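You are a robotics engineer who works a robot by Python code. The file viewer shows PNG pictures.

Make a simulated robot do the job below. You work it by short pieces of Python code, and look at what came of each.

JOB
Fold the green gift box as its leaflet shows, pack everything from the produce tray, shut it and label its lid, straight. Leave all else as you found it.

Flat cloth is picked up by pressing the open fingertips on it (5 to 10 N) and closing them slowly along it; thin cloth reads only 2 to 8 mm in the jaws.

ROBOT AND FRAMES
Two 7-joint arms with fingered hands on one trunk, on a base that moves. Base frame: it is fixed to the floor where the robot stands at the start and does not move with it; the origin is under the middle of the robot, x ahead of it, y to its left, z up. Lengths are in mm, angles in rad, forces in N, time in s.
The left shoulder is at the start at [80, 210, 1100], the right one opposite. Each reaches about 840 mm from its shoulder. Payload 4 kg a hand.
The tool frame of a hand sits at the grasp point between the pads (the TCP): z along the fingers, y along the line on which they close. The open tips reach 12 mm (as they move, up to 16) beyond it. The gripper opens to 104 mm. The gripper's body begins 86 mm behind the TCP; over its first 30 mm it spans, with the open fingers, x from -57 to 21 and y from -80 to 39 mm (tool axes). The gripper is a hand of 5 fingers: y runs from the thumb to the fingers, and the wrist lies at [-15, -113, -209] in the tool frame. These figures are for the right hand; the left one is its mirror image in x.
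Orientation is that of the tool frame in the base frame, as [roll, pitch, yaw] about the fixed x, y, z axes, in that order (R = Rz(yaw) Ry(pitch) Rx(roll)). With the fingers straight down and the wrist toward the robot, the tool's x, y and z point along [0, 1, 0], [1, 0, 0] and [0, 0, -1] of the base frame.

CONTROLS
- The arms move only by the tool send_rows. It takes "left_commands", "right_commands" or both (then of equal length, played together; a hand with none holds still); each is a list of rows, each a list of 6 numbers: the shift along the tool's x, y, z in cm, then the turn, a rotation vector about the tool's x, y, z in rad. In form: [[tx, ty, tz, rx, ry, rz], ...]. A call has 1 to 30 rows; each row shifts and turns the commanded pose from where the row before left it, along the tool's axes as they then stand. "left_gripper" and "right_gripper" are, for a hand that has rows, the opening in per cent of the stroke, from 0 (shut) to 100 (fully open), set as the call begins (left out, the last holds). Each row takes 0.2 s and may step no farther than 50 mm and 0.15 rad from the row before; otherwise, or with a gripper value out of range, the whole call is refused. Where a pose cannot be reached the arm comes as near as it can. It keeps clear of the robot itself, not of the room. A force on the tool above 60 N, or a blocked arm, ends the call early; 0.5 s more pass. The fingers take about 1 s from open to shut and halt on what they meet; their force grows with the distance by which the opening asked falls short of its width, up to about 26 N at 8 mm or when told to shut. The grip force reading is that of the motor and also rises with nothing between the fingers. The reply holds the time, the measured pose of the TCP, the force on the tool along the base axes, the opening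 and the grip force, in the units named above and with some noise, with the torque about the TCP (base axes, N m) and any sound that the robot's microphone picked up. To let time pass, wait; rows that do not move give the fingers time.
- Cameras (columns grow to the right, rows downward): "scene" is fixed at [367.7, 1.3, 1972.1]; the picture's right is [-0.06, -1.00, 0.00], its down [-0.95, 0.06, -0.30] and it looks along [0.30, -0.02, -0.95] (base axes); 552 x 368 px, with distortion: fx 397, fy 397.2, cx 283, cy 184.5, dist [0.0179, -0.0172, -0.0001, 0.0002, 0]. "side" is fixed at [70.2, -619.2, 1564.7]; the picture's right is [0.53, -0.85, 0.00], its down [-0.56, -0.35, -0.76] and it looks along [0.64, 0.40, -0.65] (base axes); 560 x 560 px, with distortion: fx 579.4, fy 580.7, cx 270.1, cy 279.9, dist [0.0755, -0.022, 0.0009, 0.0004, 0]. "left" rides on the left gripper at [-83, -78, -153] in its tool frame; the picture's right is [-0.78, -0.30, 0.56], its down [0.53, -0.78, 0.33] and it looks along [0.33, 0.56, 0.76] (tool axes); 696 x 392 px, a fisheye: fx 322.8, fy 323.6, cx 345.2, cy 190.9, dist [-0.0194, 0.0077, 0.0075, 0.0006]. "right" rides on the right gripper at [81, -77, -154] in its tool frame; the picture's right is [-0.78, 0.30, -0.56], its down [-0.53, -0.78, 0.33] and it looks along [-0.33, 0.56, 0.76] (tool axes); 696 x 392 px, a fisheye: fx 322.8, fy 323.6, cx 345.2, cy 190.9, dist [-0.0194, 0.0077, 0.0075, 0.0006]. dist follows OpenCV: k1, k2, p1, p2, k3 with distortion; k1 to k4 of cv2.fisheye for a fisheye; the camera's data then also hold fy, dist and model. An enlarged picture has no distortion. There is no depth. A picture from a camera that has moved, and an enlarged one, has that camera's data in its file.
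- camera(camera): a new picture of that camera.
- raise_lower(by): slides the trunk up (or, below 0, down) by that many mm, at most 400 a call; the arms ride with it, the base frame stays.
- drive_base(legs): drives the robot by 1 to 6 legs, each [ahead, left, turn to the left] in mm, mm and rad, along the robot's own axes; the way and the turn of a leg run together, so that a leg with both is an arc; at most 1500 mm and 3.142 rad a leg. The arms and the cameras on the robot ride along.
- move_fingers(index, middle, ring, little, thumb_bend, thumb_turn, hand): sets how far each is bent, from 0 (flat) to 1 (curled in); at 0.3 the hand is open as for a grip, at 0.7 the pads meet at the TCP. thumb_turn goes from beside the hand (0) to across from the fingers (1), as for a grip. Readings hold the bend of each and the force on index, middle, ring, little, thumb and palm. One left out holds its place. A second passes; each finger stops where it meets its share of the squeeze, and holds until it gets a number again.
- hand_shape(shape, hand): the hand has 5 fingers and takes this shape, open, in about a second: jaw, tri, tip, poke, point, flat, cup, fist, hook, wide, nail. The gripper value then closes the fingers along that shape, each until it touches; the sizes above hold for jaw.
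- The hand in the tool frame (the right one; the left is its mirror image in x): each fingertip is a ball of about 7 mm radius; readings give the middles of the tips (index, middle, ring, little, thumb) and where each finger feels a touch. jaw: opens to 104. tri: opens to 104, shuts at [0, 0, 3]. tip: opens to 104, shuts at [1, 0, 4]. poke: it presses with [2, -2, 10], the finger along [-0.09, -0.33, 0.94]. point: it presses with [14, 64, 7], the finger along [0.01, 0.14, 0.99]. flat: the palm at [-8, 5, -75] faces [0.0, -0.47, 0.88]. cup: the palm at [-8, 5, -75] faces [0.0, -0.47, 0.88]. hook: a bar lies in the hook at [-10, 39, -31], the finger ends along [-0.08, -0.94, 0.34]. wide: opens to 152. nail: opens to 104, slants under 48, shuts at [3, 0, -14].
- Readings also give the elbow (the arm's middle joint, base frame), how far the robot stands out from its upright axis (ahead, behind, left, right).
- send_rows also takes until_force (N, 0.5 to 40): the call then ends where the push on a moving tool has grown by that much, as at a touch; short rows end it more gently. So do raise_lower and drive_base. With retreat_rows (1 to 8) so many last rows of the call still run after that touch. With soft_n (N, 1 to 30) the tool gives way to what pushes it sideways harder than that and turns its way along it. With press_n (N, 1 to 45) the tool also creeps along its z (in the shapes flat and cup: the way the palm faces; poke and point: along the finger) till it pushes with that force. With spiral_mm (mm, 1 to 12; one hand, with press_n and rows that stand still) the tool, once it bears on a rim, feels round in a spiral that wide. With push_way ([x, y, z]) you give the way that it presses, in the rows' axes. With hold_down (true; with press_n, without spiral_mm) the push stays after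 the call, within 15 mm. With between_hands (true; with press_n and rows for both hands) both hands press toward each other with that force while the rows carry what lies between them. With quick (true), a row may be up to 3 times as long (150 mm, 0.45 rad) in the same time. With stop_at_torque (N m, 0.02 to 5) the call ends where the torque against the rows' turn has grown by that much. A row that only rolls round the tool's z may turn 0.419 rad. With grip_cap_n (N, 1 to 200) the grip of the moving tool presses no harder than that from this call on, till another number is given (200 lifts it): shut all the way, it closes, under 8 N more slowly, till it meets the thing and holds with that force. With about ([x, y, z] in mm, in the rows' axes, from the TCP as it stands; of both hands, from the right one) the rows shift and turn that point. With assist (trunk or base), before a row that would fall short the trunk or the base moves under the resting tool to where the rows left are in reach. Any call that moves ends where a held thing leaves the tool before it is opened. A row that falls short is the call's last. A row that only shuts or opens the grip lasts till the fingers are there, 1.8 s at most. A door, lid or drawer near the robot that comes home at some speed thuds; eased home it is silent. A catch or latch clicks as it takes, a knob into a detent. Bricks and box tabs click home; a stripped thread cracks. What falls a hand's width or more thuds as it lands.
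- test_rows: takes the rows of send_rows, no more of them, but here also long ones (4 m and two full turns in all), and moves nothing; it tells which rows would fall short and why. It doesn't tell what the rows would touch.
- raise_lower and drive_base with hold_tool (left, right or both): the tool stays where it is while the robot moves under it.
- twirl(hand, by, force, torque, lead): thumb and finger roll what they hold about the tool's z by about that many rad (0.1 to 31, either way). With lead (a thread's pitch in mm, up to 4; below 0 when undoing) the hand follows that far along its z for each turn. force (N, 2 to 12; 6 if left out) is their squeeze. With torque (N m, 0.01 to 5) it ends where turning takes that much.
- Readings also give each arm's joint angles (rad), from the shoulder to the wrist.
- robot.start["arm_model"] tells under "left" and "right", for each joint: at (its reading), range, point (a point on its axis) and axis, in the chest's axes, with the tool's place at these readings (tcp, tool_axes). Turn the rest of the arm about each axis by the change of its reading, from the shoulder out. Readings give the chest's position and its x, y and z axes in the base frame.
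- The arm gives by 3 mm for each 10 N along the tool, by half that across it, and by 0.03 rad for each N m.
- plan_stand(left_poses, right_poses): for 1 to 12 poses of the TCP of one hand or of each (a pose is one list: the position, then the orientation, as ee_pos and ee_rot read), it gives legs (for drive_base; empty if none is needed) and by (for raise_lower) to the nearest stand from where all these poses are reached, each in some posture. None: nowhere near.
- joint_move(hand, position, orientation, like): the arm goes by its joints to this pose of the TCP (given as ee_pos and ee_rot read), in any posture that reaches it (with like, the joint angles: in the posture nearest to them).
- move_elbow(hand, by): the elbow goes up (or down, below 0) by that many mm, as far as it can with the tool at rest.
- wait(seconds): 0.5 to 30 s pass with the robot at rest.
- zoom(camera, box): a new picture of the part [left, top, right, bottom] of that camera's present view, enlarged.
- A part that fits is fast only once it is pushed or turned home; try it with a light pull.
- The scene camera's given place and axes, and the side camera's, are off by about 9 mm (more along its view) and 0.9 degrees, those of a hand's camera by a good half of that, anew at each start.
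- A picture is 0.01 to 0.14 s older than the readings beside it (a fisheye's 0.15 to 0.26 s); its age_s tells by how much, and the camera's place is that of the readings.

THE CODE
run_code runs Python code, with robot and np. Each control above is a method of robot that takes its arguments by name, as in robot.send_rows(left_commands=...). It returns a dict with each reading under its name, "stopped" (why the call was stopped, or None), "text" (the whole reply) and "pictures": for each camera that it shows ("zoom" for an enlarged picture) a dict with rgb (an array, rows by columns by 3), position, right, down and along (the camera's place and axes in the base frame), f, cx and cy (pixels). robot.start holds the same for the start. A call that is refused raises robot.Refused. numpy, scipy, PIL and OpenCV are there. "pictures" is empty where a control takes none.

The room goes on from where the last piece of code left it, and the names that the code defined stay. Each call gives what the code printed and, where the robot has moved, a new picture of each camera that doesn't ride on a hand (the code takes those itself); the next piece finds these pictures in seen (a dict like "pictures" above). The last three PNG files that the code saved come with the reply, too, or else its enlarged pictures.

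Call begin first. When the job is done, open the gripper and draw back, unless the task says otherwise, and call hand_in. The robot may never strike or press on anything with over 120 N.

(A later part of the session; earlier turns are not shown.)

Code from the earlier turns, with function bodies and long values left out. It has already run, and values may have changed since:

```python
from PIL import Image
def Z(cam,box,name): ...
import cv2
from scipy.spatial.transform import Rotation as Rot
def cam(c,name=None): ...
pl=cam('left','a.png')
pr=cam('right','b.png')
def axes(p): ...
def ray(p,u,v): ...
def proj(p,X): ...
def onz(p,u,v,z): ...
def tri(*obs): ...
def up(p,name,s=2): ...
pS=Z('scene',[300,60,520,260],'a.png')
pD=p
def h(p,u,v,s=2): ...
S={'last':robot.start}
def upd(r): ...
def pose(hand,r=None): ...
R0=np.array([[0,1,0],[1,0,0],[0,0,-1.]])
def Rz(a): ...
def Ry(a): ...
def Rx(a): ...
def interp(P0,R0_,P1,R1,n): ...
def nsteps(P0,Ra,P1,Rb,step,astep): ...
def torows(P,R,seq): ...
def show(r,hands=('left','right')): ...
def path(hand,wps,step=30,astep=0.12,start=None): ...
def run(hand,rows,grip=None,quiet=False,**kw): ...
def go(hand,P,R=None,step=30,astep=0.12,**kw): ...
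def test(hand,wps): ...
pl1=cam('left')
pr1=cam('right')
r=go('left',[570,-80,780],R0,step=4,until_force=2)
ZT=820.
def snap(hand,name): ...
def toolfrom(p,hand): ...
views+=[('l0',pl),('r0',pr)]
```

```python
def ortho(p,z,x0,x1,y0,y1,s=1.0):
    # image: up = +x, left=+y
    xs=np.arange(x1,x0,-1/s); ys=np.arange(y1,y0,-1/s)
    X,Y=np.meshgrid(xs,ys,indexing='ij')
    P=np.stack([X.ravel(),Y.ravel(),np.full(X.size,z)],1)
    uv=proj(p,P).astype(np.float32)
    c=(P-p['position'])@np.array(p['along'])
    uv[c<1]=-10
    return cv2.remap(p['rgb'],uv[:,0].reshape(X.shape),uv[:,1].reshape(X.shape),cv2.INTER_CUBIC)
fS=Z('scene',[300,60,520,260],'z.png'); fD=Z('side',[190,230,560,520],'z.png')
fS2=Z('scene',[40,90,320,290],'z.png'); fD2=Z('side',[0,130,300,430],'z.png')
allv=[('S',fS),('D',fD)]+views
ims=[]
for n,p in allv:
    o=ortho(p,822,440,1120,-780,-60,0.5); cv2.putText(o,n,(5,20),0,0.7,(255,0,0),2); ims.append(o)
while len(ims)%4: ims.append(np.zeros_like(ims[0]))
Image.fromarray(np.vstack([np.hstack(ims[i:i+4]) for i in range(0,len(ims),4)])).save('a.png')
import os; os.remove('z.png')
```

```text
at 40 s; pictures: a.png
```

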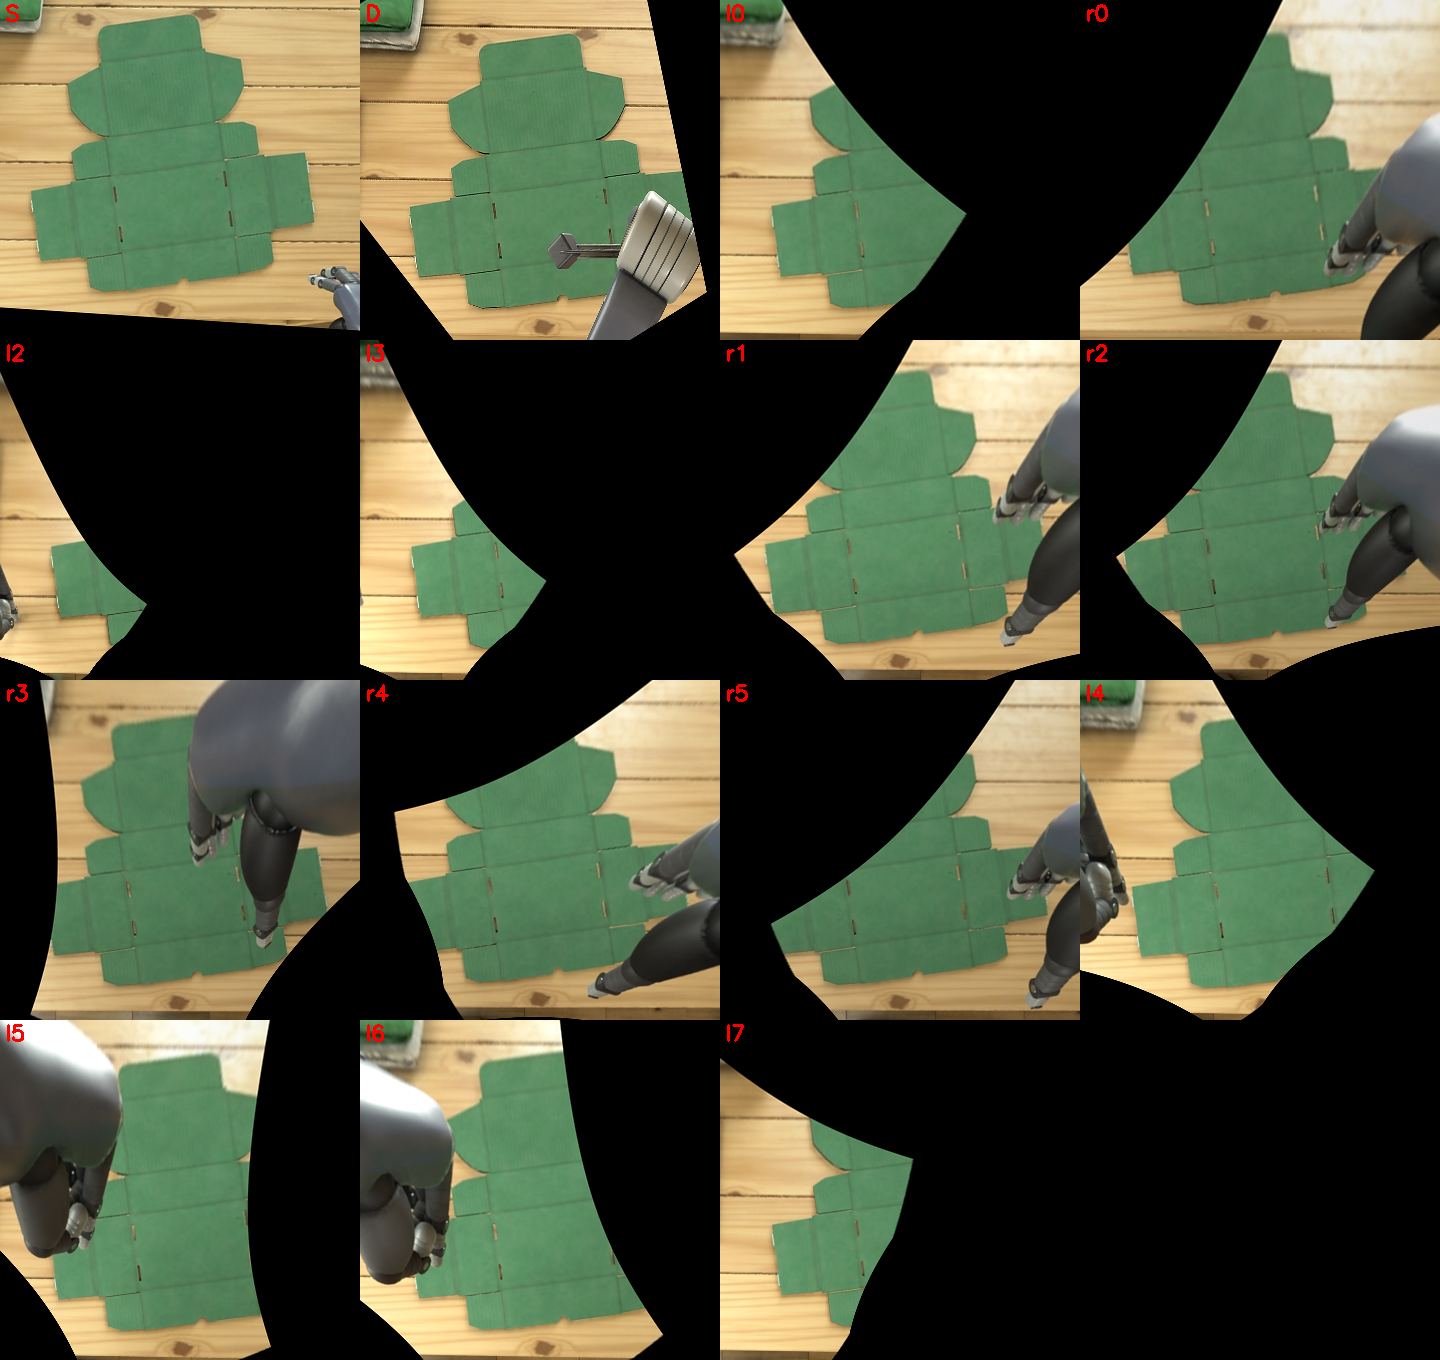

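```python
from scipy.optimize import least_squares
x0,x1,y0,y1=440,1140,-800,-40; ZB=822.5
def feat(o):
    o=o.astype(np.float32)+1
    return np.clip((o[...,1]-o[...,0])/(o[...,1]+o[...,0]),-0.1,0.15)
O={n:ortho(p,ZB,x0,x1,y0,y1,1.0) for n,p in allv}
F={n:feat(o) for n,o in O.items()}
ref=F['S']
kp=cv2.goodFeaturesToTrack(cv2.GaussianBlur(ref,(0,0),1.5),70,0.02,14,blockSize=7)[:,0]
gm=cv2.dilate((ref>0.1).astype(np.uint8),np.ones((7,7)))
kp=[k for k in kp if gm[int(k[1]),int(k[0])] and k[0]>90 and not (k[1]>560 and k[0]>640)]
hw=14
obs=[]
pd=dict(allv)
def o2w(u,v): return np.array([x1-v,y1-u,ZB])
for i,(u,v) in enumerate(kp):
    u,v=int(round(u)),int(round(v))
    T=ref[v-hw:v+hw+1,u-hw:u+hw+1]
    obs.append((i,'S',proj(fS,o2w(u,v))[0],1.0))
    for n,p in allv[1:]:
        du,dv=(38,36) if n[0]!='r' else (32,30)
        w=14
        a,b=v+dv-hw-w,u+du-hw-w
        if a<0 or b<0: continue
        W=F[n][a:a+2*(hw+w)+1,b:b+2*(hw+w)+1]
        if W.shape!=(2*(hw+w)+1,)*2: continue
        m=cv2.matchTemplate(W,T,cv2.TM_CCOEFF_NORMED)
        _,mx,_,(j,k)=cv2.minMaxLoc(m)
        if mx<0.85 or not(0<j<2*w and 0<k<2*w): continue
        sx=0.5*(m[k,j-1]-m[k,j+1])/(m[k,j-1]-2*m[k,j]+m[k,j+1]); sy=0.5*(m[k-1,j]-m[k+1,j])/(m[k-1,j]-2*m[k,j]+m[k+1,j])
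        uu,vv=b+j+hw+sx,a+k+hw+sy
        if (O[n][int(vv)-hw:int(vv)+hw,int(uu)-hw:int(uu)+hw].sum(2)==0).any(): continue
        obs.append((i,n,proj(p,o2w(uu,vv))[0],mx))
from collections import Counter
print(len(kp),Counter(o[1] for o in obs))
def camname(n): return {'S':'scene','D':'side','l':'left','r':'right'}[n[0]]
def corr(p,c):
    q=dict(p); A=axes(p)  # rows
    A2=Rot.from_rotvec(c[3:]).as_matrix()@A
    q['position']=np.array(p['position'],float)+A.T@c[:3]; q['right'],q['down'],q['along']=A2
    return q
cn=['scene','side','left','right']
X0=np.array([o2w(u+35,v+33)[:2] for u,v in kp])
by={}
for i,n,uv,m in obs: by.setdefault(n,[]).append((i,uv))
def resid(x,full=False):
    C=x[:24].reshape(4,6); X=np.c_[x[24:].reshape(-1,2),np.full(len(kp),ZB)]
    out=[];d={}
    for n,l in by.items():
        q=corr(pd[n],C[cn.index(camname(n))]); idx=[i for i,_ in l]
        e=(proj(q,X[idx])-np.array([uv for _,uv in l])); d[n]=e; out.append(e.ravel()/0.6)
    if full: return d
    pri=np.array([[9,9,14,.016,.016,.016]]*2+[[5,5,8,.009,.009,.009]]*2)
    return np.concatenate(out+[(C/pri).ravel()])
sol=least_squares(resid,np.r_[np.zeros(24),X0.ravel()],loss='soft_l1',x_scale=np.r_[np.tile([5,5,5,.01,.01,.01],4),np.ones(X0.size)])
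CAL=dict(zip(cn,sol.x[:24].reshape(4,6)))
for k,v in CAL.items(): print(k,v[:3],np.degrees(v[3:]).round(2).tolist())
for n,e in resid(sol.x,True).items(): print(n,len(e),np.median(e,0).round(2).tolist(),np.median(np.linalg.norm(e,axis=1)).round(2))
```

```text
47 Counter({'S': 47, 'D': 30, 'r1': 30, 'r4': 29, 'r3': 27, 'r5': 26, 'r0': 25, 'l4': 25, 'r2': 24, 'l6': 24, 'l5': 21, 'l0': 18, 'l7': 14, 'l3': 11, 'l2': 5})
scene [ 12.4  -0.6 -11.4] [1.03, -0.94, -0.34]
side [-1.3 -1.5  4. ] [-0.28, 0.02, 0.16]
left [-10.9  -1.4   5.9] [0.29, -0.11, -0.11]
right [ 4.3  4.5 -5.6] [0.42, -0.39, -0.49]
S 47 [-0.02, -0.02] 0.3
D 30 [-0.01, -0.03] 0.32
l0 18 [0.13, 0.29] 0.49
r0 25 [0.25, 0.32] 0.5
l2 5 [0.34, -0.3] 0.53
l3 11 [0.21, -0.06] 0.38
r1 30 [-0.53, -0.29] 0.74
r2 24 [1.28, 0.1] 1.7
r3 27 [-0.24, -0.23] 0.44
r4 29 [-0.0, 0.04] 0.38
r5 26 [-0.08, -0.02] 0.44
l4 25 [0.01, -0.39] 0.59
l5 21 [-0.4, 0.04] 0.49
l6 24 [0.22, 0.44] 0.64
l7 14 [-0.07, -0.29] 0.44
at 40 s; pictures: none, as the robot has not moved
```

```python
def C(p,c=None):
    if c is None: c=p['cam'] if 'cam' in p else p['hand']
    return corr(p,CAL[c])
def tips_w(hand,r=None):
    r=r or S['last']; P,R=pose(hand,r); return P+np.array(r[hand+'_fingertips'])@R.T
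def mark(p,X,s=2,col=(255,0,0),img=None,rad=None):
    if img is None: img=cv2.resize(p['rgb'],None,fx=s,fy=s,interpolation=cv2.INTER_CUBIC)
    X=np.atleast_2d(X)
    for x,uv in zip(X,proj(p,X)):
        c=((uv+.5)*s-.5)
        rr=3 if rad is None else rad*p['f']*s/np.linalg.norm(x-p['position'])
        cv2.circle(img,(int(c[0]*16),int(c[1]*16)),int(rr*16),col,1,cv2.LINE_AA,4)
    return img
out=[]
for n in ['l0','r0']:
    p=pd[n]; T=tips_w(p['hand'],robot.start)
    im=mark(p,T,3,rad=7); im=mark(C(p),T,3,(0,255,0),im,rad=7)
    out.append(im[350:1150,750:1350])
Image.fromarray(np.hstack(out)).save('a.png')
def grid(o,x0,x1,y0,y1,s,st=50):
    o=o.copy()
    for x in range(int(np.ceil(x0/st))*st,int(x1),st):
        v=int((x1-x)*s); o[v,::4]=(255,255,255); cv2.putText(o,str(x),(2,v-2),0,0.45,(0,0,160),1,cv2.LINE_AA)
    for y in range(int(np.ceil(y0/st))*st,int(y1),st):
        u=min(int((y1-y)*s),o.shape[1]-1); o[::4,u]=(255,255,255); cv2.putText(o,str(y),(u+2,12),0,0.45,(0,0,160),1,cv2.LINE_AA)
    return o
o=ortho(C(fS,'scene'),ZB,420,1100,-820,-80,1.7)
Image.fromarray(grid(o,420,1100,-820,-80,1.7)).save('b.png')
```

```text
at 40 s; pictures: a.png, b.png
```

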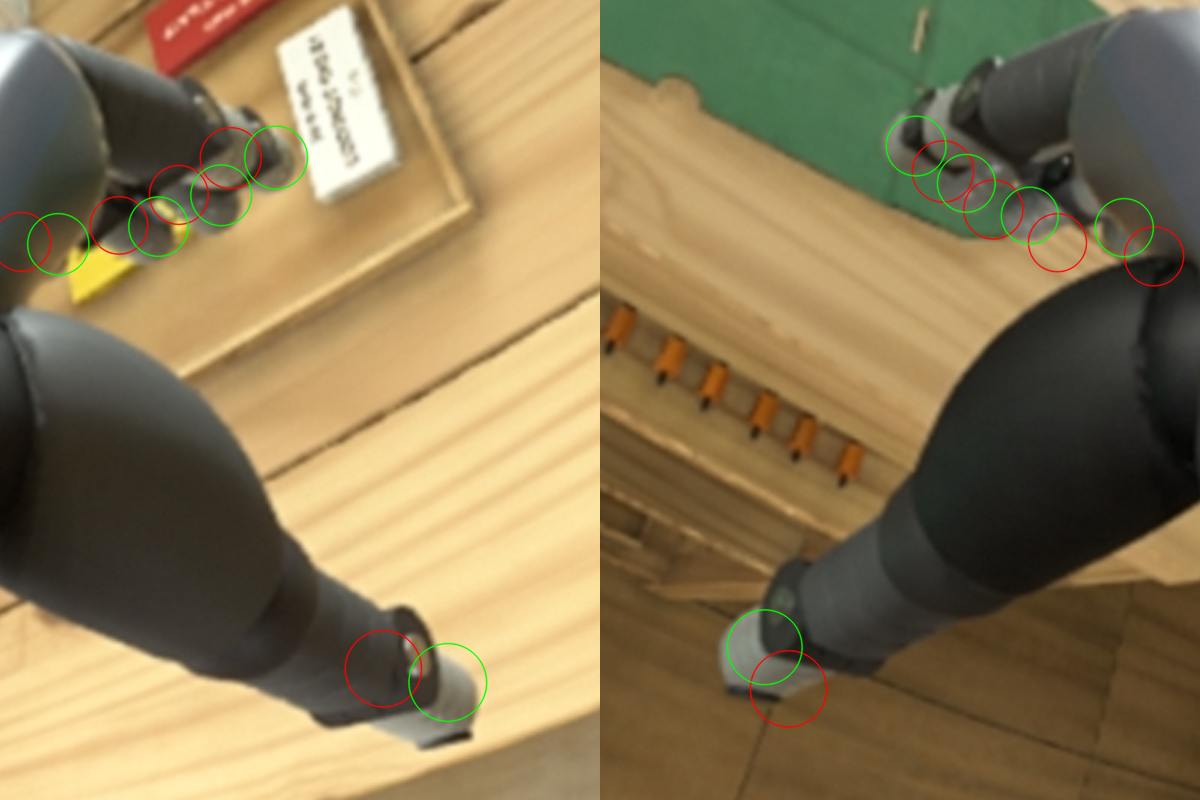

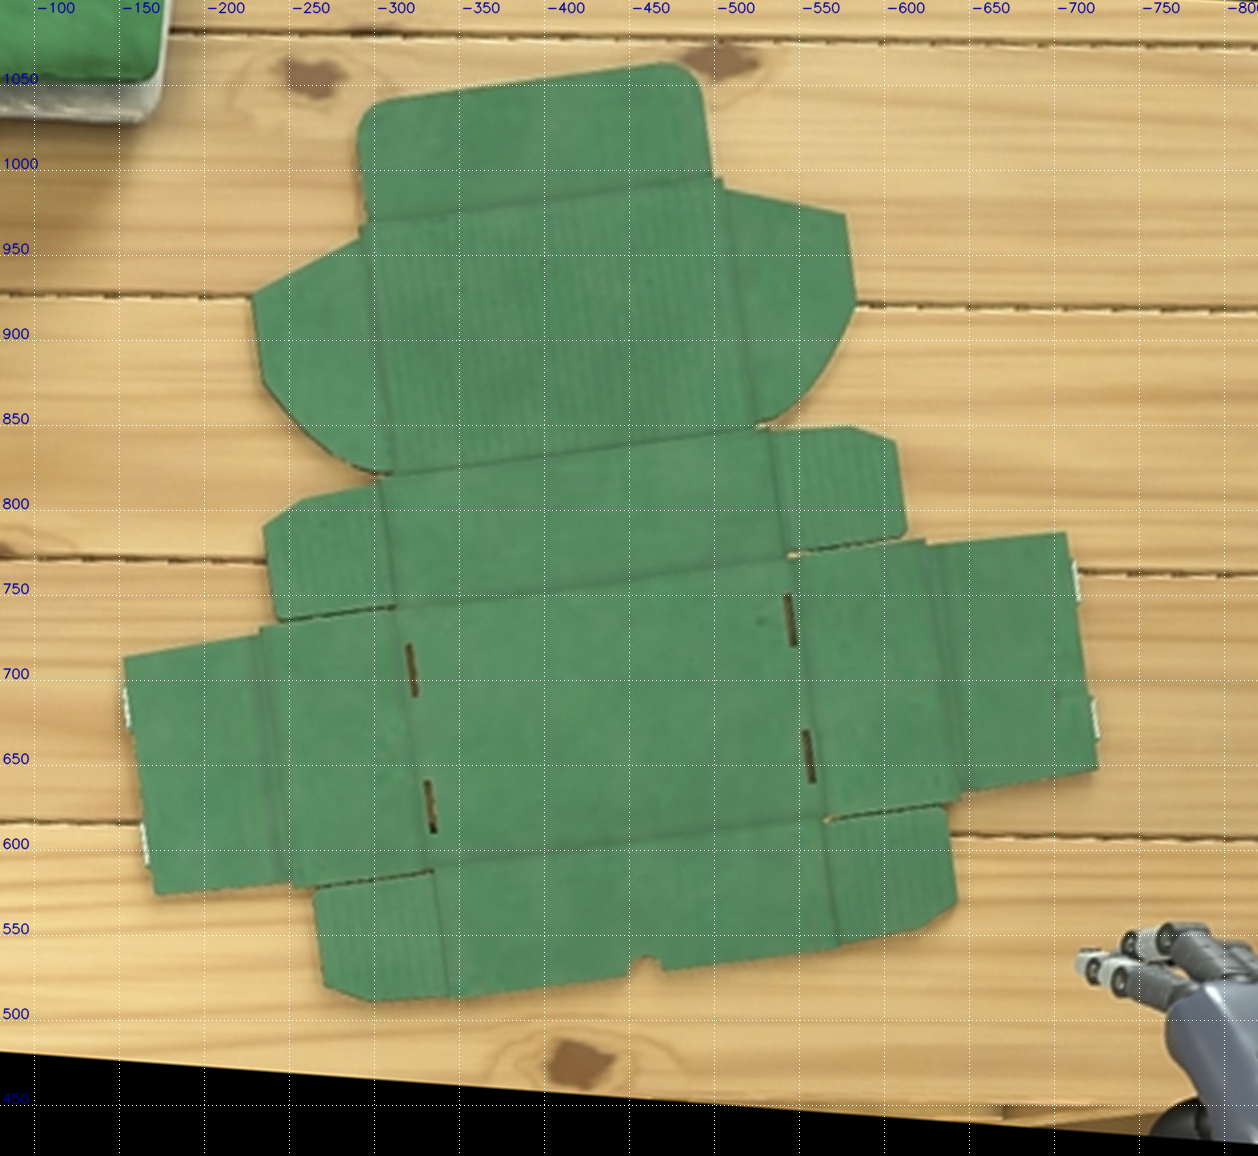

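```python
BOX={'c':np.array([680.5,-438.8]),'a':7.7}
def B(u,v,z=0.):  # box frame -> world; z above table
    a=np.radians(BOX['a']); return np.array([BOX['c'][0]+u*np.cos(a)-v*np.sin(a),BOX['c'][1]+u*np.sin(a)+v*np.cos(a),ZT+z])
def Binv(X):
    X=np.array(X,float); return (X-np.array([*BOX['c'],ZT]))@Rz(BOX['a'])
def orthoB(p,z,u0,u1,v0,v1,s=2.0,st=20):
    us=np.arange(u1,u0,-1/s); vs=np.arange(v1,v0,-1/s)
    U,V=np.meshgrid(us,vs,indexing='ij')
    P=np.stack([U.ravel(),V.ravel(),np.full(U.size,z)],1)@Rz(BOX['a']).T+np.array([*BOX['c'],ZT])
    uv=proj(p,P).astype(np.float32)
    uv[(P-p['position'])@np.array(p['along'])<1]=-10
    o=cv2.remap(p['rgb'],uv[:,0].reshape(U.shape),uv[:,1].reshape(U.shape),cv2.INTER_CUBIC)
    return grid(o,u0,u1,v0,v1,s,st) if st else o
Image.fromarray(orthoB(C(fS,'scene'),2.5,-180,400,-300,300,2.2,20)).save('a.png')
sc=C(cam('scene'),'scene')
Image.fromarray(grid(ortho(sc,ZT,250,1350,-1000,750,0.8),250,1350,-1000,750,0.8,100)).save('b.png')
```

```text
Traceback (most recent call last):
  File "code15", line 15, in <module>
    Image.fromarray(orthoB(C(fS,'scene'),2.5,-180,400,-300,300,2.2,20)).save('a.png')
                    ~~~~~~^^^^^^^^^^^^^^^^^^^^^^^^^^^^^^^^^^^^^^^^^^^^
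  File "code15", line 14, in orthoB
    return grid(o,u0,u1,v0,v1,s,st) if st else o
           ~~~~^^^^^^^^^^^^^^^^^^^^
  File "code14", line 24, in grid
    v=int((x1-x)*s); o[v,::4]=(255,255,255); cv2.putText(o,str(x),(2,v-2),0,0.45,(0,0,160),1,cv2.LINE_AA)
                     ~^^^^^^^
IndexError: index 1276 is out of bounds for axis 0 with size 1276
at 40 s; pictures: none, as the robot has not moved
```

```python
def grid(o,x0,x1,y0,y1,s,st=50):
    o=o.copy()
    for x in range(int(np.ceil(x0/st))*st,int(x1),st):
        v=min(int((x1-x)*s),o.shape[0]-1); o[v,::5]=(255,255,255); cv2.putText(o,str(x),(2,v-2),0,0.4,(0,0,160),1,cv2.LINE_AA)
    for y in range(int(np.ceil(y0/st))*st,int(y1),st):
        u=min(int((y1-y)*s),o.shape[1]-1); o[::5,u]=(255,255,255); cv2.putText(o,str(y),(u+2,12),0,0.4,(0,0,160),1,cv2.LINE_AA)
    return o
Image.fromarray(orthoB(C(fS,'scene'),2.5,-180,400,-300,300,2.2,20)).save('a.png')
sc=C(cam('scene'),'scene')
Image.fromarray(grid(ortho(sc,ZT,250,1350,-1000,750,0.8),250,1350,-1000,750,0.8,100)).save('b.png')
```

```text
at 40 s; pictures: a.png, b.png
```

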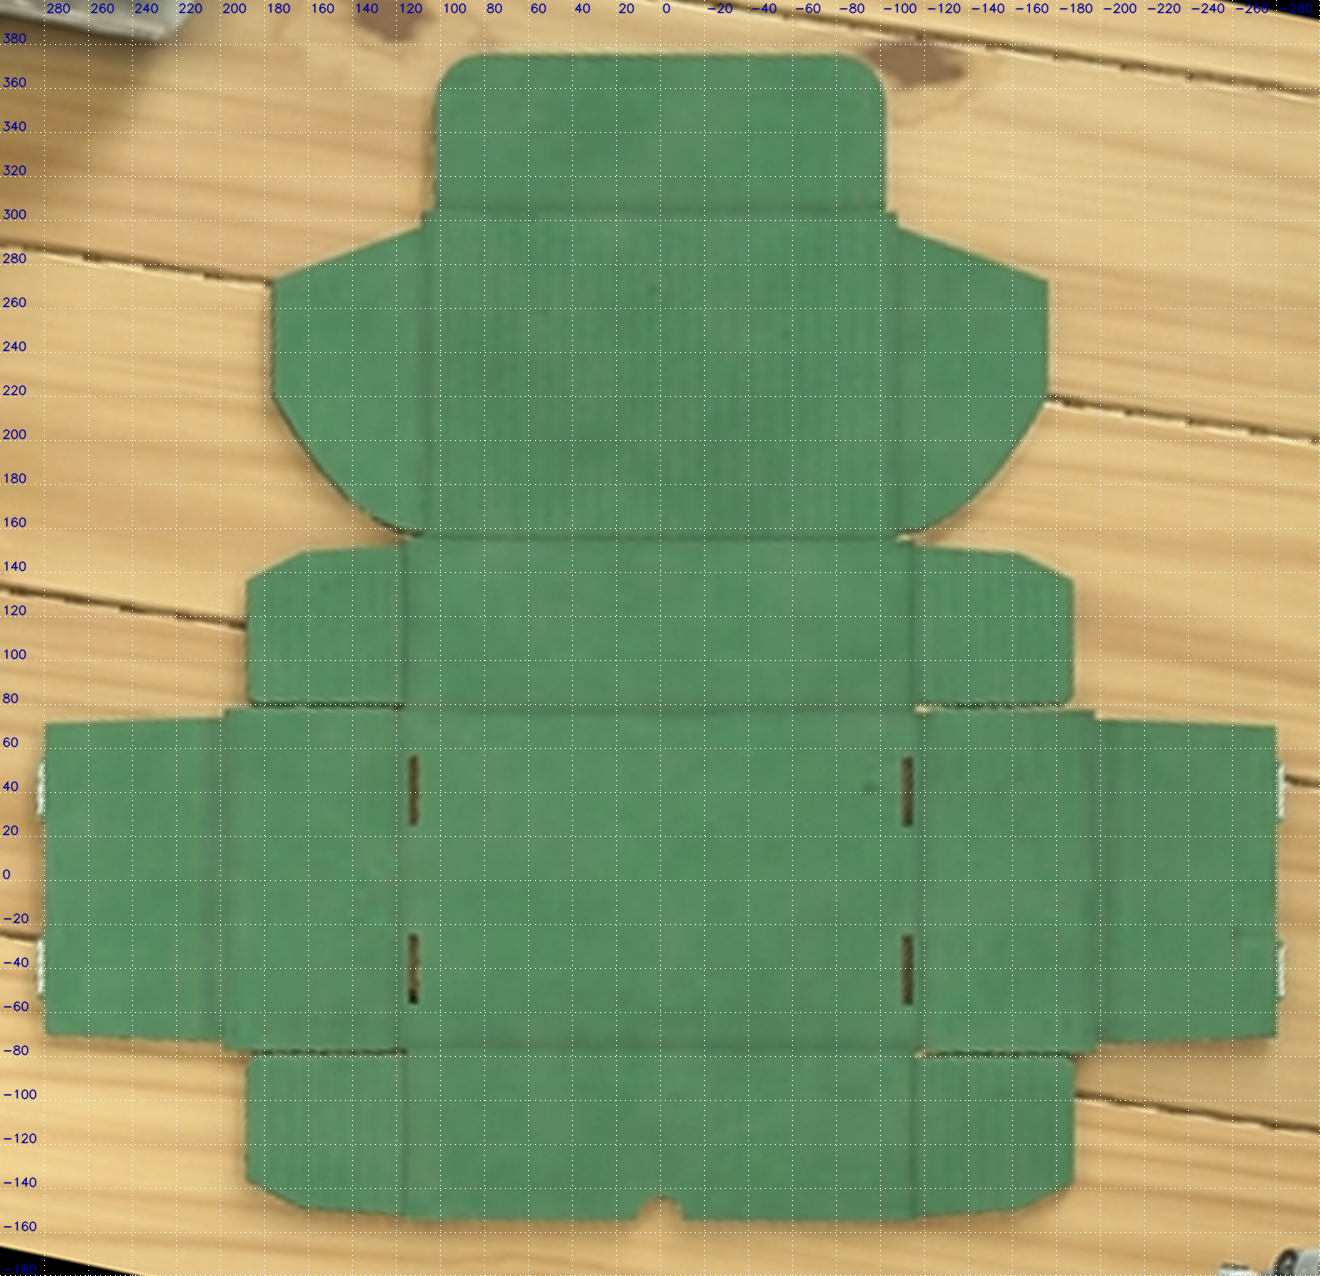

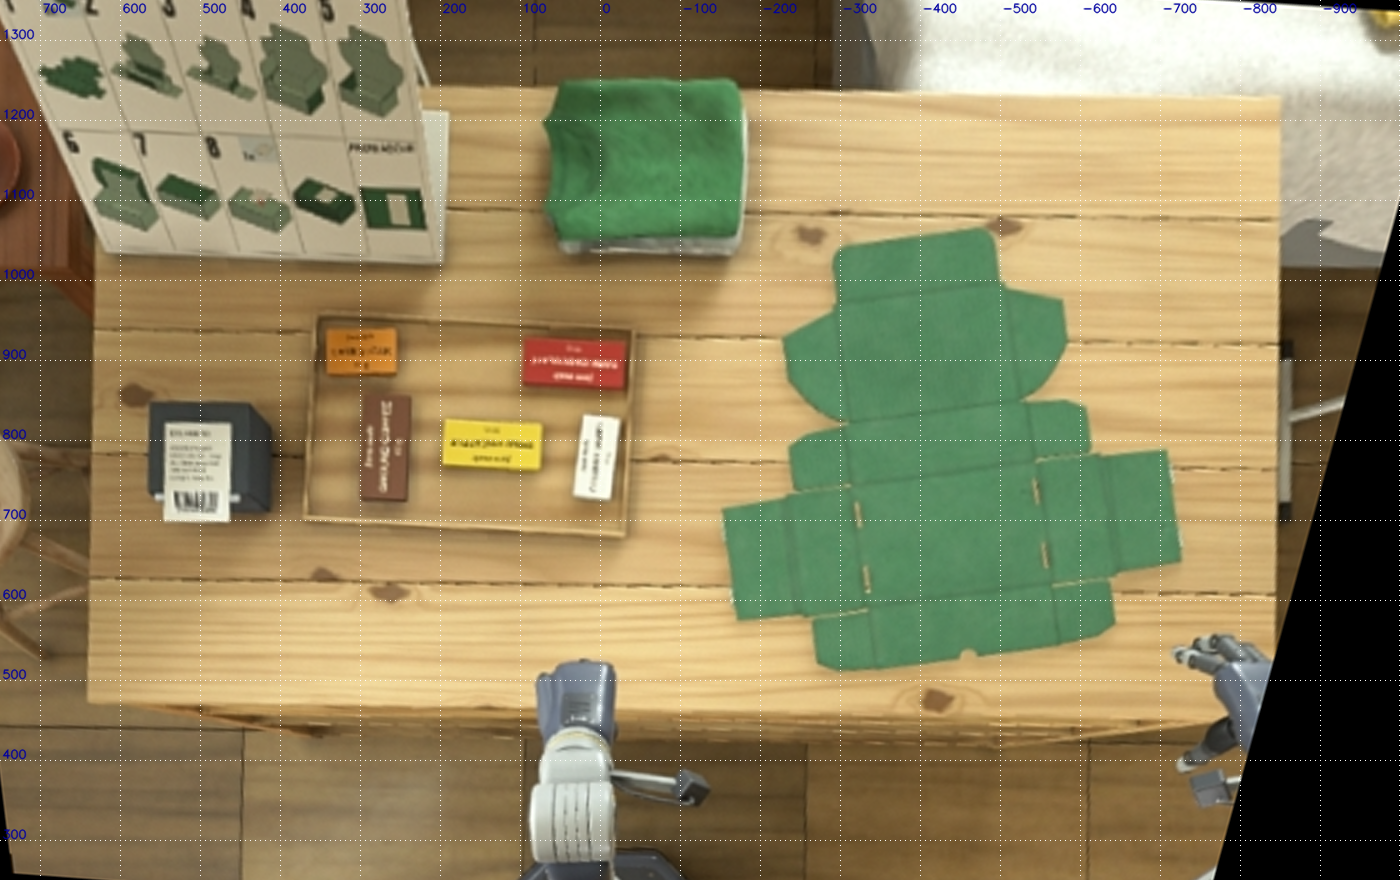

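```python
go('right',[450,-330,1020],R0)
go('left',[450,120,1020],R0)
FK={}
for b in [0,0.15,0.3,0.45,0.6,0.75,0.9,1.0]:
    r=upd(robot.move_fingers(index=b,middle=b,ring=b,little=b,thumb_bend=0.1,thumb_turn=0.0,hand='right'))
    r=upd(robot.wait(seconds=0.5))
    FK[b]=np.array(r['right_fingertips']); print(b,r['right_bend'],r['right_fingertips'])
r=upd(robot.move_fingers(index=0.1,middle=0.1,ring=0.1,little=0.1,hand='right'))
for tt in [0,0.5,1]:
  for b in [0,0.3,0.6,1.0]:
    r=upd(robot.move_fingers(thumb_bend=b,thumb_turn=tt,hand='right'))
    r=upd(robot.wait(seconds=0.5))
    print(tt,b,r['right_bend'][4:],r['right_fingertips'][4])
up(cam('right'),'a.png')
```

```text
r pos [447.3, -328.1, 1020.2] rot [3.135, 0.002, 1.569] F [0.6, 0.1, 0.2] w 103.9 ff [0.1, 0.0, 0.0, 0.0, 0.0, 0.0]
l pos [451.0, 118.2, 1018.0] rot [3.139, 0.002, 1.571] F [0.4, 0.1, -0.4] w 0.0 ff [0.0, 0.1, 0.0, 0.0, 0.0, 0.0]
0 [0.17, 0.02, 0.0, 0.0, 0.16, 0.58] [[9.8, 75.6, -6.2], [-11.3, 102.5, -16.7], [-32.0, 98.1, -24.0], [-53.8, 76.0, -36.2], [61.8, -72.8, -21.9]]
0.15 [0.16, 0.15, 0.15, 0.13, 0.07, 0.06] [[9.1, 78.8, -8.1], [-9.5, 85.0, -2.2], [-30.7, 81.3, -9.0], [-48.5, 68.3, -27.4], [106.9, -44.8, -82.9]]
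0.3 [0.31, 0.3, 0.3, 0.3, 0.15, 0.0] [[6.3, 59.0, 2.2], [-10.3, 59.2, 4.4], [-27.7, 60.7, -0.3], [-43.9, 57.0, -18.7], [108.3, -42.2, -86.8]]
0.45 [0.44, 0.45, 0.45, 0.44, 0.15, 0.0] [[5.8, 39.0, 3.5], [-11.2, 40.3, 3.4], [-28.4, 39.7, -0.2], [-43.0, 42.1, -13.2], [107.7, -40.8, -87.4]]
0.6 [0.6, 0.6, 0.6, 0.46, 0.13, 0.0] [[5.9, 19.8, 4.3], [-11.5, 20.1, 4.2], [-27.9, 21.2, 0.2], [-46.8, 39.2, -11.4], [107.9, -42.4, -87.3]]
0.75 [0.75, 0.75, 0.75, 0.57, 0.15, 0.0] [[4.6, -3.9, -4.1], [-10.1, -2.4, -5.3], [-25.8, -4.5, -8.9], [-41.2, 21.2, -8.8], [107.8, -40.8, -86.8]]
0.9 [0.85, 0.88, 0.88, 0.66, 0.13, 0.0] [[3.8, -16.5, -25.7], [-9.0, -15.2, -33.9], [-24.0, -17.6, -39.5], [-40.5, 10.5, -9.9], [107.5, -42.6, -87.0]]
1.0 [0.96, 1.0, 1.0, 0.71, 0.12, 0.0] [[4.9, -12.1, -51.4], [-9.8, -7.3, -58.7], [-24.8, -10.6, -62.9], [-40.8, 0.8, -10.6], [107.5, -42.6, -87.0]]
0 0 [0.0, 0.03] [107.3, -46.4, -90.4]
0 0.3 [0.34, 0.02] [107.3, -28.0, -80.1]
0 0.6 [0.4, 0.1] [96.2, 6.0, -68.8]
0 1.0 [1.0, 0.07] [39.6, 42.0, -52.2]
0.5 0 [0.13, 0.48] [71.9, -68.8, -27.3]
0.5 0.3 [0.32, 0.53] [71.3, -55.8, -20.4]
0.5 0.6 [0.39, 0.45] [64.3, -27.3, -12.8]
0.5 1.0 [1.0, 0.19] [32.7, 38.0, -41.7]
1 0 [0.05, 0.57] [59.4, -74.9, -23.2]
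1 0.3 [0.32, 1.0] [-0.2, -60.6, 1.6]
1 0.6 [0.33, 1.0] [-3.6, -38.0, 4.7]
1 1.0 [1.0, 0.71] [11.1, 30.4, -18.5]
at 80 s; pictures: scene, side, a.png
```

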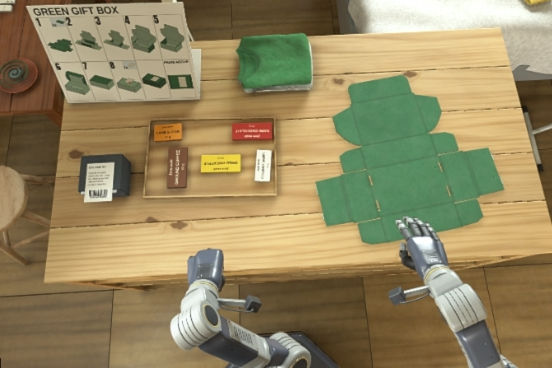

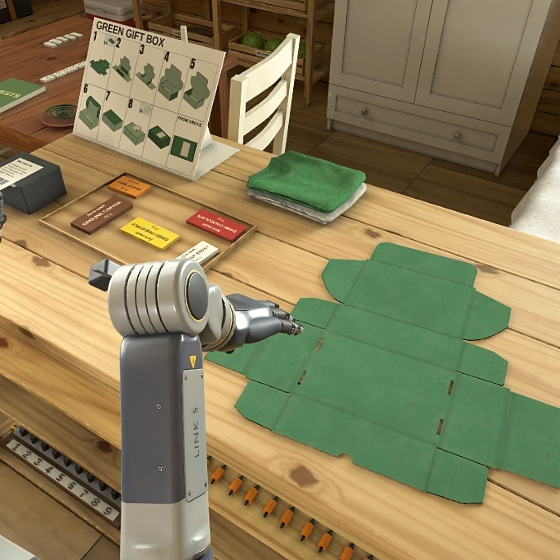

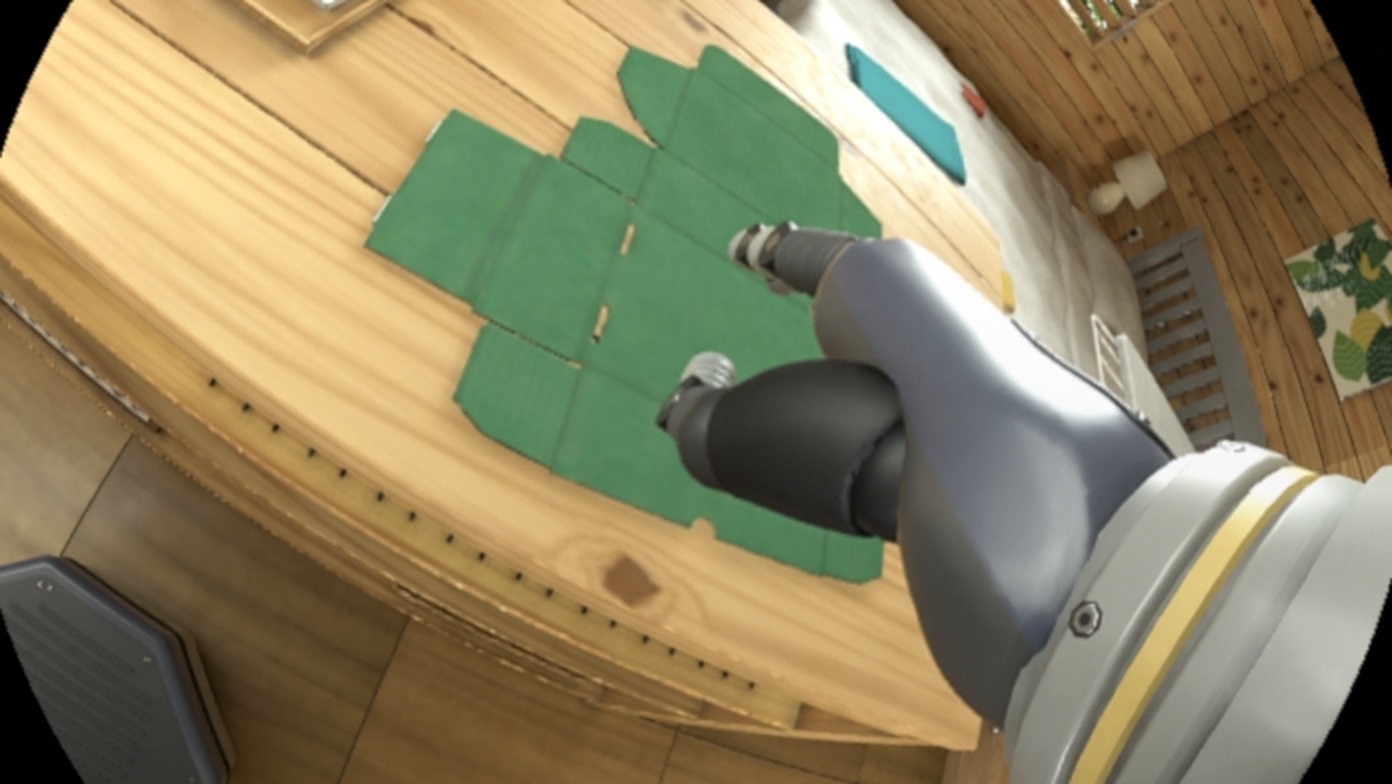

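```python
upd(robot.hand_shape(shape='jaw',hand='right'))
r=upd(robot.raise_lower(by=100)); show(r)
r=upd(robot.drive_base(legs=[[0,-450,0],[80,0,0]])); show(r)
print(r['robot x, y, heading'],r['stands out'],r['chest position'])
r=upd(robot.hand_shape(shape='nail',hand='right'))
for g in [100,60,45,30,15,0]:
    r=run('right',[[0]*6]*4,grip=g,quiet=True); print(g,r['right_gripper_width'],r['right_fingertips'],r['right_bend'])
    if g in (45,15): 
        p=robot.zoom(camera='right',box=[270,110,470,310])['pictures']['zoom']; Image.fromarray(p['rgb']).save(f'g{g}.png')
```

```text
l pos [452.9, 117.7, 1116.2] rot [3.139, 0.0, 1.573] F [-0.3, 0.6, -1.1] w 0.0 ff [0.0, 0.1, 0.0, 0.0, 0.0, 0.0]
r pos [447.9, -329.6, 1119.2] rot [3.135, 0.002, 1.569] F [0.4, -0.8, 0.3] w 98.2 ff [0.0, 0.0, 0.1, 0.0, 0.1, 0.0]
l pos [533.0, -330.8, 1118.0] rot [3.139, 0.0, 1.571] F [-0.9, -0.1, -0.2] w 0.0 ff [0.1, 0.1, 0.0, 0.0, 0.1, 0.0]
r pos [528.0, -776.2, 1120.0] rot [3.135, 0.002, 1.567] F [0.3, -1.2, 0.2] w 98.2 ff [0.0, 0.0, 0.0, 0.0, 0.0, 0.0]
[77.6, -447.5, 0.001] [523.0, 270.0, 299.0, 567.0] [83.1, -450.6, 1194.0]
100 92.1 [[0.0, 57.9, 2.2], [-8.8, -3.9, -46.8], [-24.8, -7.6, -54.8], [-35.6, -7.3, -61.7], [-0.6, -58.9, 1.6]] [0.31, 0.93, 0.95, 0.96, 0.34, 0.97]
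60 62.6 [[0.1, 37.9, -3.3], [-8.8, -3.9, -46.8], [-25.1, -7.1, -56.1], [-35.6, -7.3, -61.7], [0.8, -39.2, -3.5]] [0.49, 0.93, 0.95, 0.96, 0.38, 1.0]
45 47.0 [[1.1, 30.8, -13.1], [-8.8, -3.9, -46.8], [-25.1, -7.1, -56.1], [-37.3, -7.8, -62.6], [0.9, -31.0, -14.4]] [0.6, 0.93, 0.95, 0.96, 0.39, 1.0]
30 31.0 [[2.0, 23.1, -14.9], [-8.8, -3.9, -46.8], [-25.1, -7.1, -56.1], [-36.4, -8.0, -62.1], [2.0, -23.0, -15.1]] [0.7, 0.93, 0.95, 0.96, 0.5, 1.0]
15 15.8 [[3.3, 14.7, -13.9], [-8.8, -3.9, -46.8], [-25.1, -7.2, -55.4], [-36.0, -8.1, -61.4], [2.9, -16.0, -15.2]] [0.73, 0.93, 0.95, 0.96, 0.5, 1.0]
0 0.3 [[3.8, 3.0, -13.2], [-9.8, -4.3, -52.5], [-25.2, -7.3, -61.3], [-36.1, -7.0, -65.1], [1.9, -6.0, -15.4]] [0.77, 0.97, 0.99, 1.0, 0.51, 1.0]
at 97 s; pictures: scene, side, g45.png, g15.png
```

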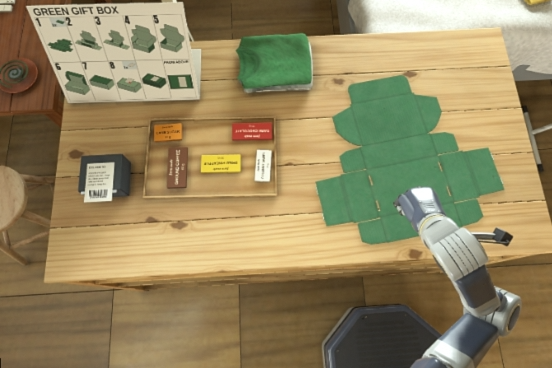

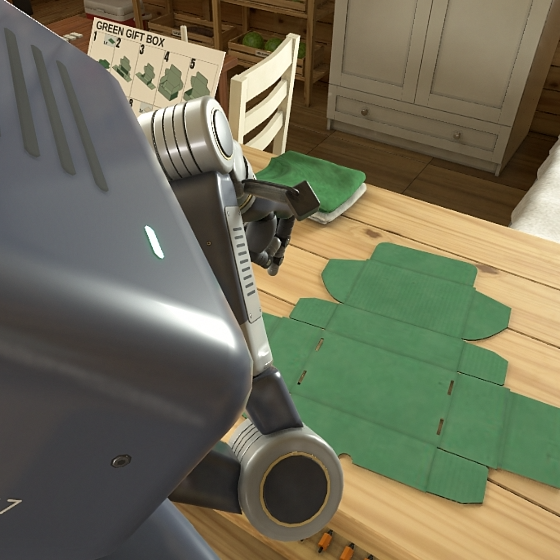

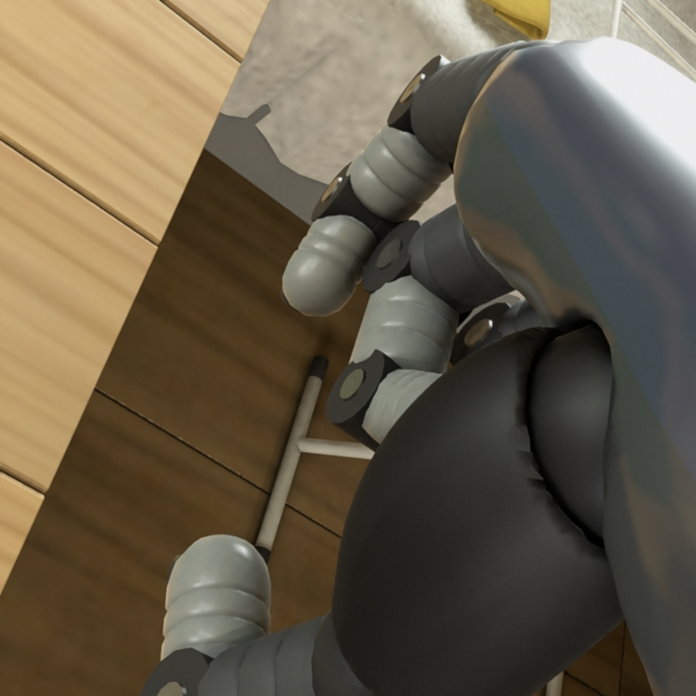

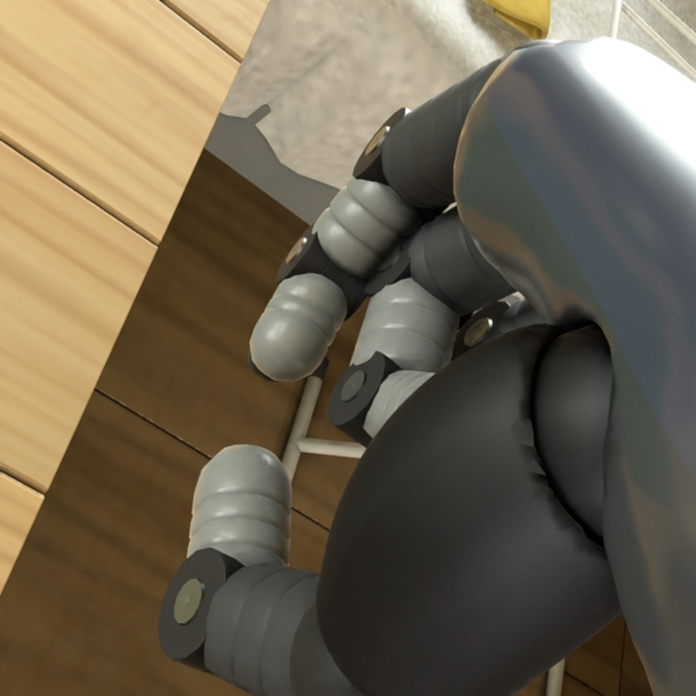

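```python
AM=robot.start['arm_model']
def fk(hand,q,r=None,links=False):
    m=AM[hand]; r=r or S['last']
    Rm=np.eye(3); t=np.zeros(3); pts=[]; ax=[]
    for i in range(7):
        a=np.array(m['axis'][i]); a=a/np.linalg.norm(a); p=np.array(m['point'][i])
        pts.append(Rm@p+t); ax.append(Rm@a)
        Ri=Rot.from_rotvec(a*(q[i]-m['at'][i])).as_matrix()
        t=t+Rm@(p-Ri@p); Rm=Rm@Ri
    A=np.array(r['chest axes']).T; c=np.array(r['chest position'])
    P=A@(Rm@np.array(m['tcp'])+t)+c; R=A@Rm@np.array(m['tool_axes']).T
    if links: return P,R,np.array(pts)@A.T+c,np.array(ax)@A.T
    return P,R
for hd in ('left','right'):
    P,R=fk(hd,S['last'][hd+'_joint angles']); print(P,pose(hd)[0],np.abs(R-pose(hd)[1]).max().round(3),S['last'][hd+'_joint angles'],S['last'][hd+'_elbow'])
go('left',[520,-130,1100],R0)
Rh=np.array([[0,0,1.],[0.6,-0.8,0],[0.8,0.6,0]]).T
test('right',[([620,-500,1150],Rh)])
go('right',[620,-500,1150],Rh)
print(S['last']['right_joint angles'])
def zoomat(camn,X,size,name=None):
    base=robot.camera(camera=camn)['pictures'][camn]
    uv=proj(C(base,camn),X)[0]; d=np.linalg.norm(np.array(X)-base['position']); hw=size/2*base['f']/d
    H,W=base['rgb'].shape[:2]
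    box=[int(max(0,uv[0]-hw)),int(max(0,uv[1]-hw)),int(min(W,uv[0]+hw)),int(min(H,uv[1]+hw))]
    p=robot.zoom(camera=camn,box=box)['pictures']['zoom']
    p=zc(p,base,camn)
    if name: Image.fromarray(p['rgb']).save(name)
    return p
def zc(p,base,camn):
    # apply the mount correction of the base camera to a zoom picture (whose axes may be turned)
    b2=C(base,camn); M=axes(b2).T@axes(base); q=dict(p)
    q['position']=b2['position']+(np.array(p['position'])-base['position'])
    q['right'],q['down'],q['along']=axes(p)@M.T
    return q
def toolortho(p,hand,s=4,xx=0):
    P,R=pose(hand); zs=np.arange(-130,30,1/s); ys=np.arange(-100,125,1/s)
    Zz,Y=np.meshgrid(zs,ys,indexing='ij')
    X=P+np.stack([np.full(Y.size,xx),Y.ravel(),Zz.ravel()],1)@R.T
    uv=proj(p,X).astype(np.float32)
    o=cv2.remap(p['rgb'],uv[:,0].reshape(Y.shape),uv[:,1].reshape(Y.shape),cv2.INTER_CUBIC)
    for z in range(-120,30,20): o[int((z+130)*s),::6]=255; cv2.putText(o,str(z),(0,int((z+130)*s)),0,0.4,(0,0,255))
    for y in range(-80,125,20): o[::6,int((y+100)*s)]=255; cv2.putText(o,str(y),(int((y+100)*s),10),0,0.4,(0,0,255))
    for t in S['last'][hand+'_fingertips']: cv2.circle(o,(int((t[1]+100)*s),int((t[2]+130)*s)),7*s,(255,0,0),1)
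    return o
run('right',[[0]*6]*4,grip=40,quiet=True)
P,R=pose('right')
p=zoomat('scene',P+R@[0,0,-40],260,'a.png')
Image.fromarray(toolortho(p,'right')).save('b.png')
```

```text
[ 530.6 -329.2 1118.8] [ 533.2 -331.1 1118. ] 0.003 [-0.922, 1.271, 0.695, 1.97, -1.038, -1.99, -0.559] [321.4, -470.0, 1090.9]
[ 525.1 -776.5 1121.4] [ 528.1 -776.4 1119.8] 0.003 [1.237, 1.403, -0.855, 1.913, 1.269, -1.737, 0.468] [242.8, -941.5, 1129.1]
l pos [519.0, -128.7, 1098.5] rot [3.139, 0.002, 1.569] F [-0.2, 0.0, -0.6] w 0.0 ff [0.1, 0.0, 0.0, 0.0, 0.1, 0.0]
every row is in reach
right fingertips at the last pose, as now bent (base frame): [[609.0, -511.0, 1153.0], [571.0, -534.0, 1140.0], [565.0, -536.0, 1124.0], [560.0, -538.0, 1112.0], [603.0, -505.0, 1151.0]]
r pos [617.8, -502.1, 1149.6] rot [1.53, -1.569, 2.257] F [-0.6, 0.6, -0.5] w 0.3 ff [0.1, 0.0, 0.1, 0.0, 0.0, 0.0]
[0.387, 0.499, -1.054, 2.124, -0.602, -1.168, 2.337]
at 105 s; pictures: scene, side, a.png, b.png
```

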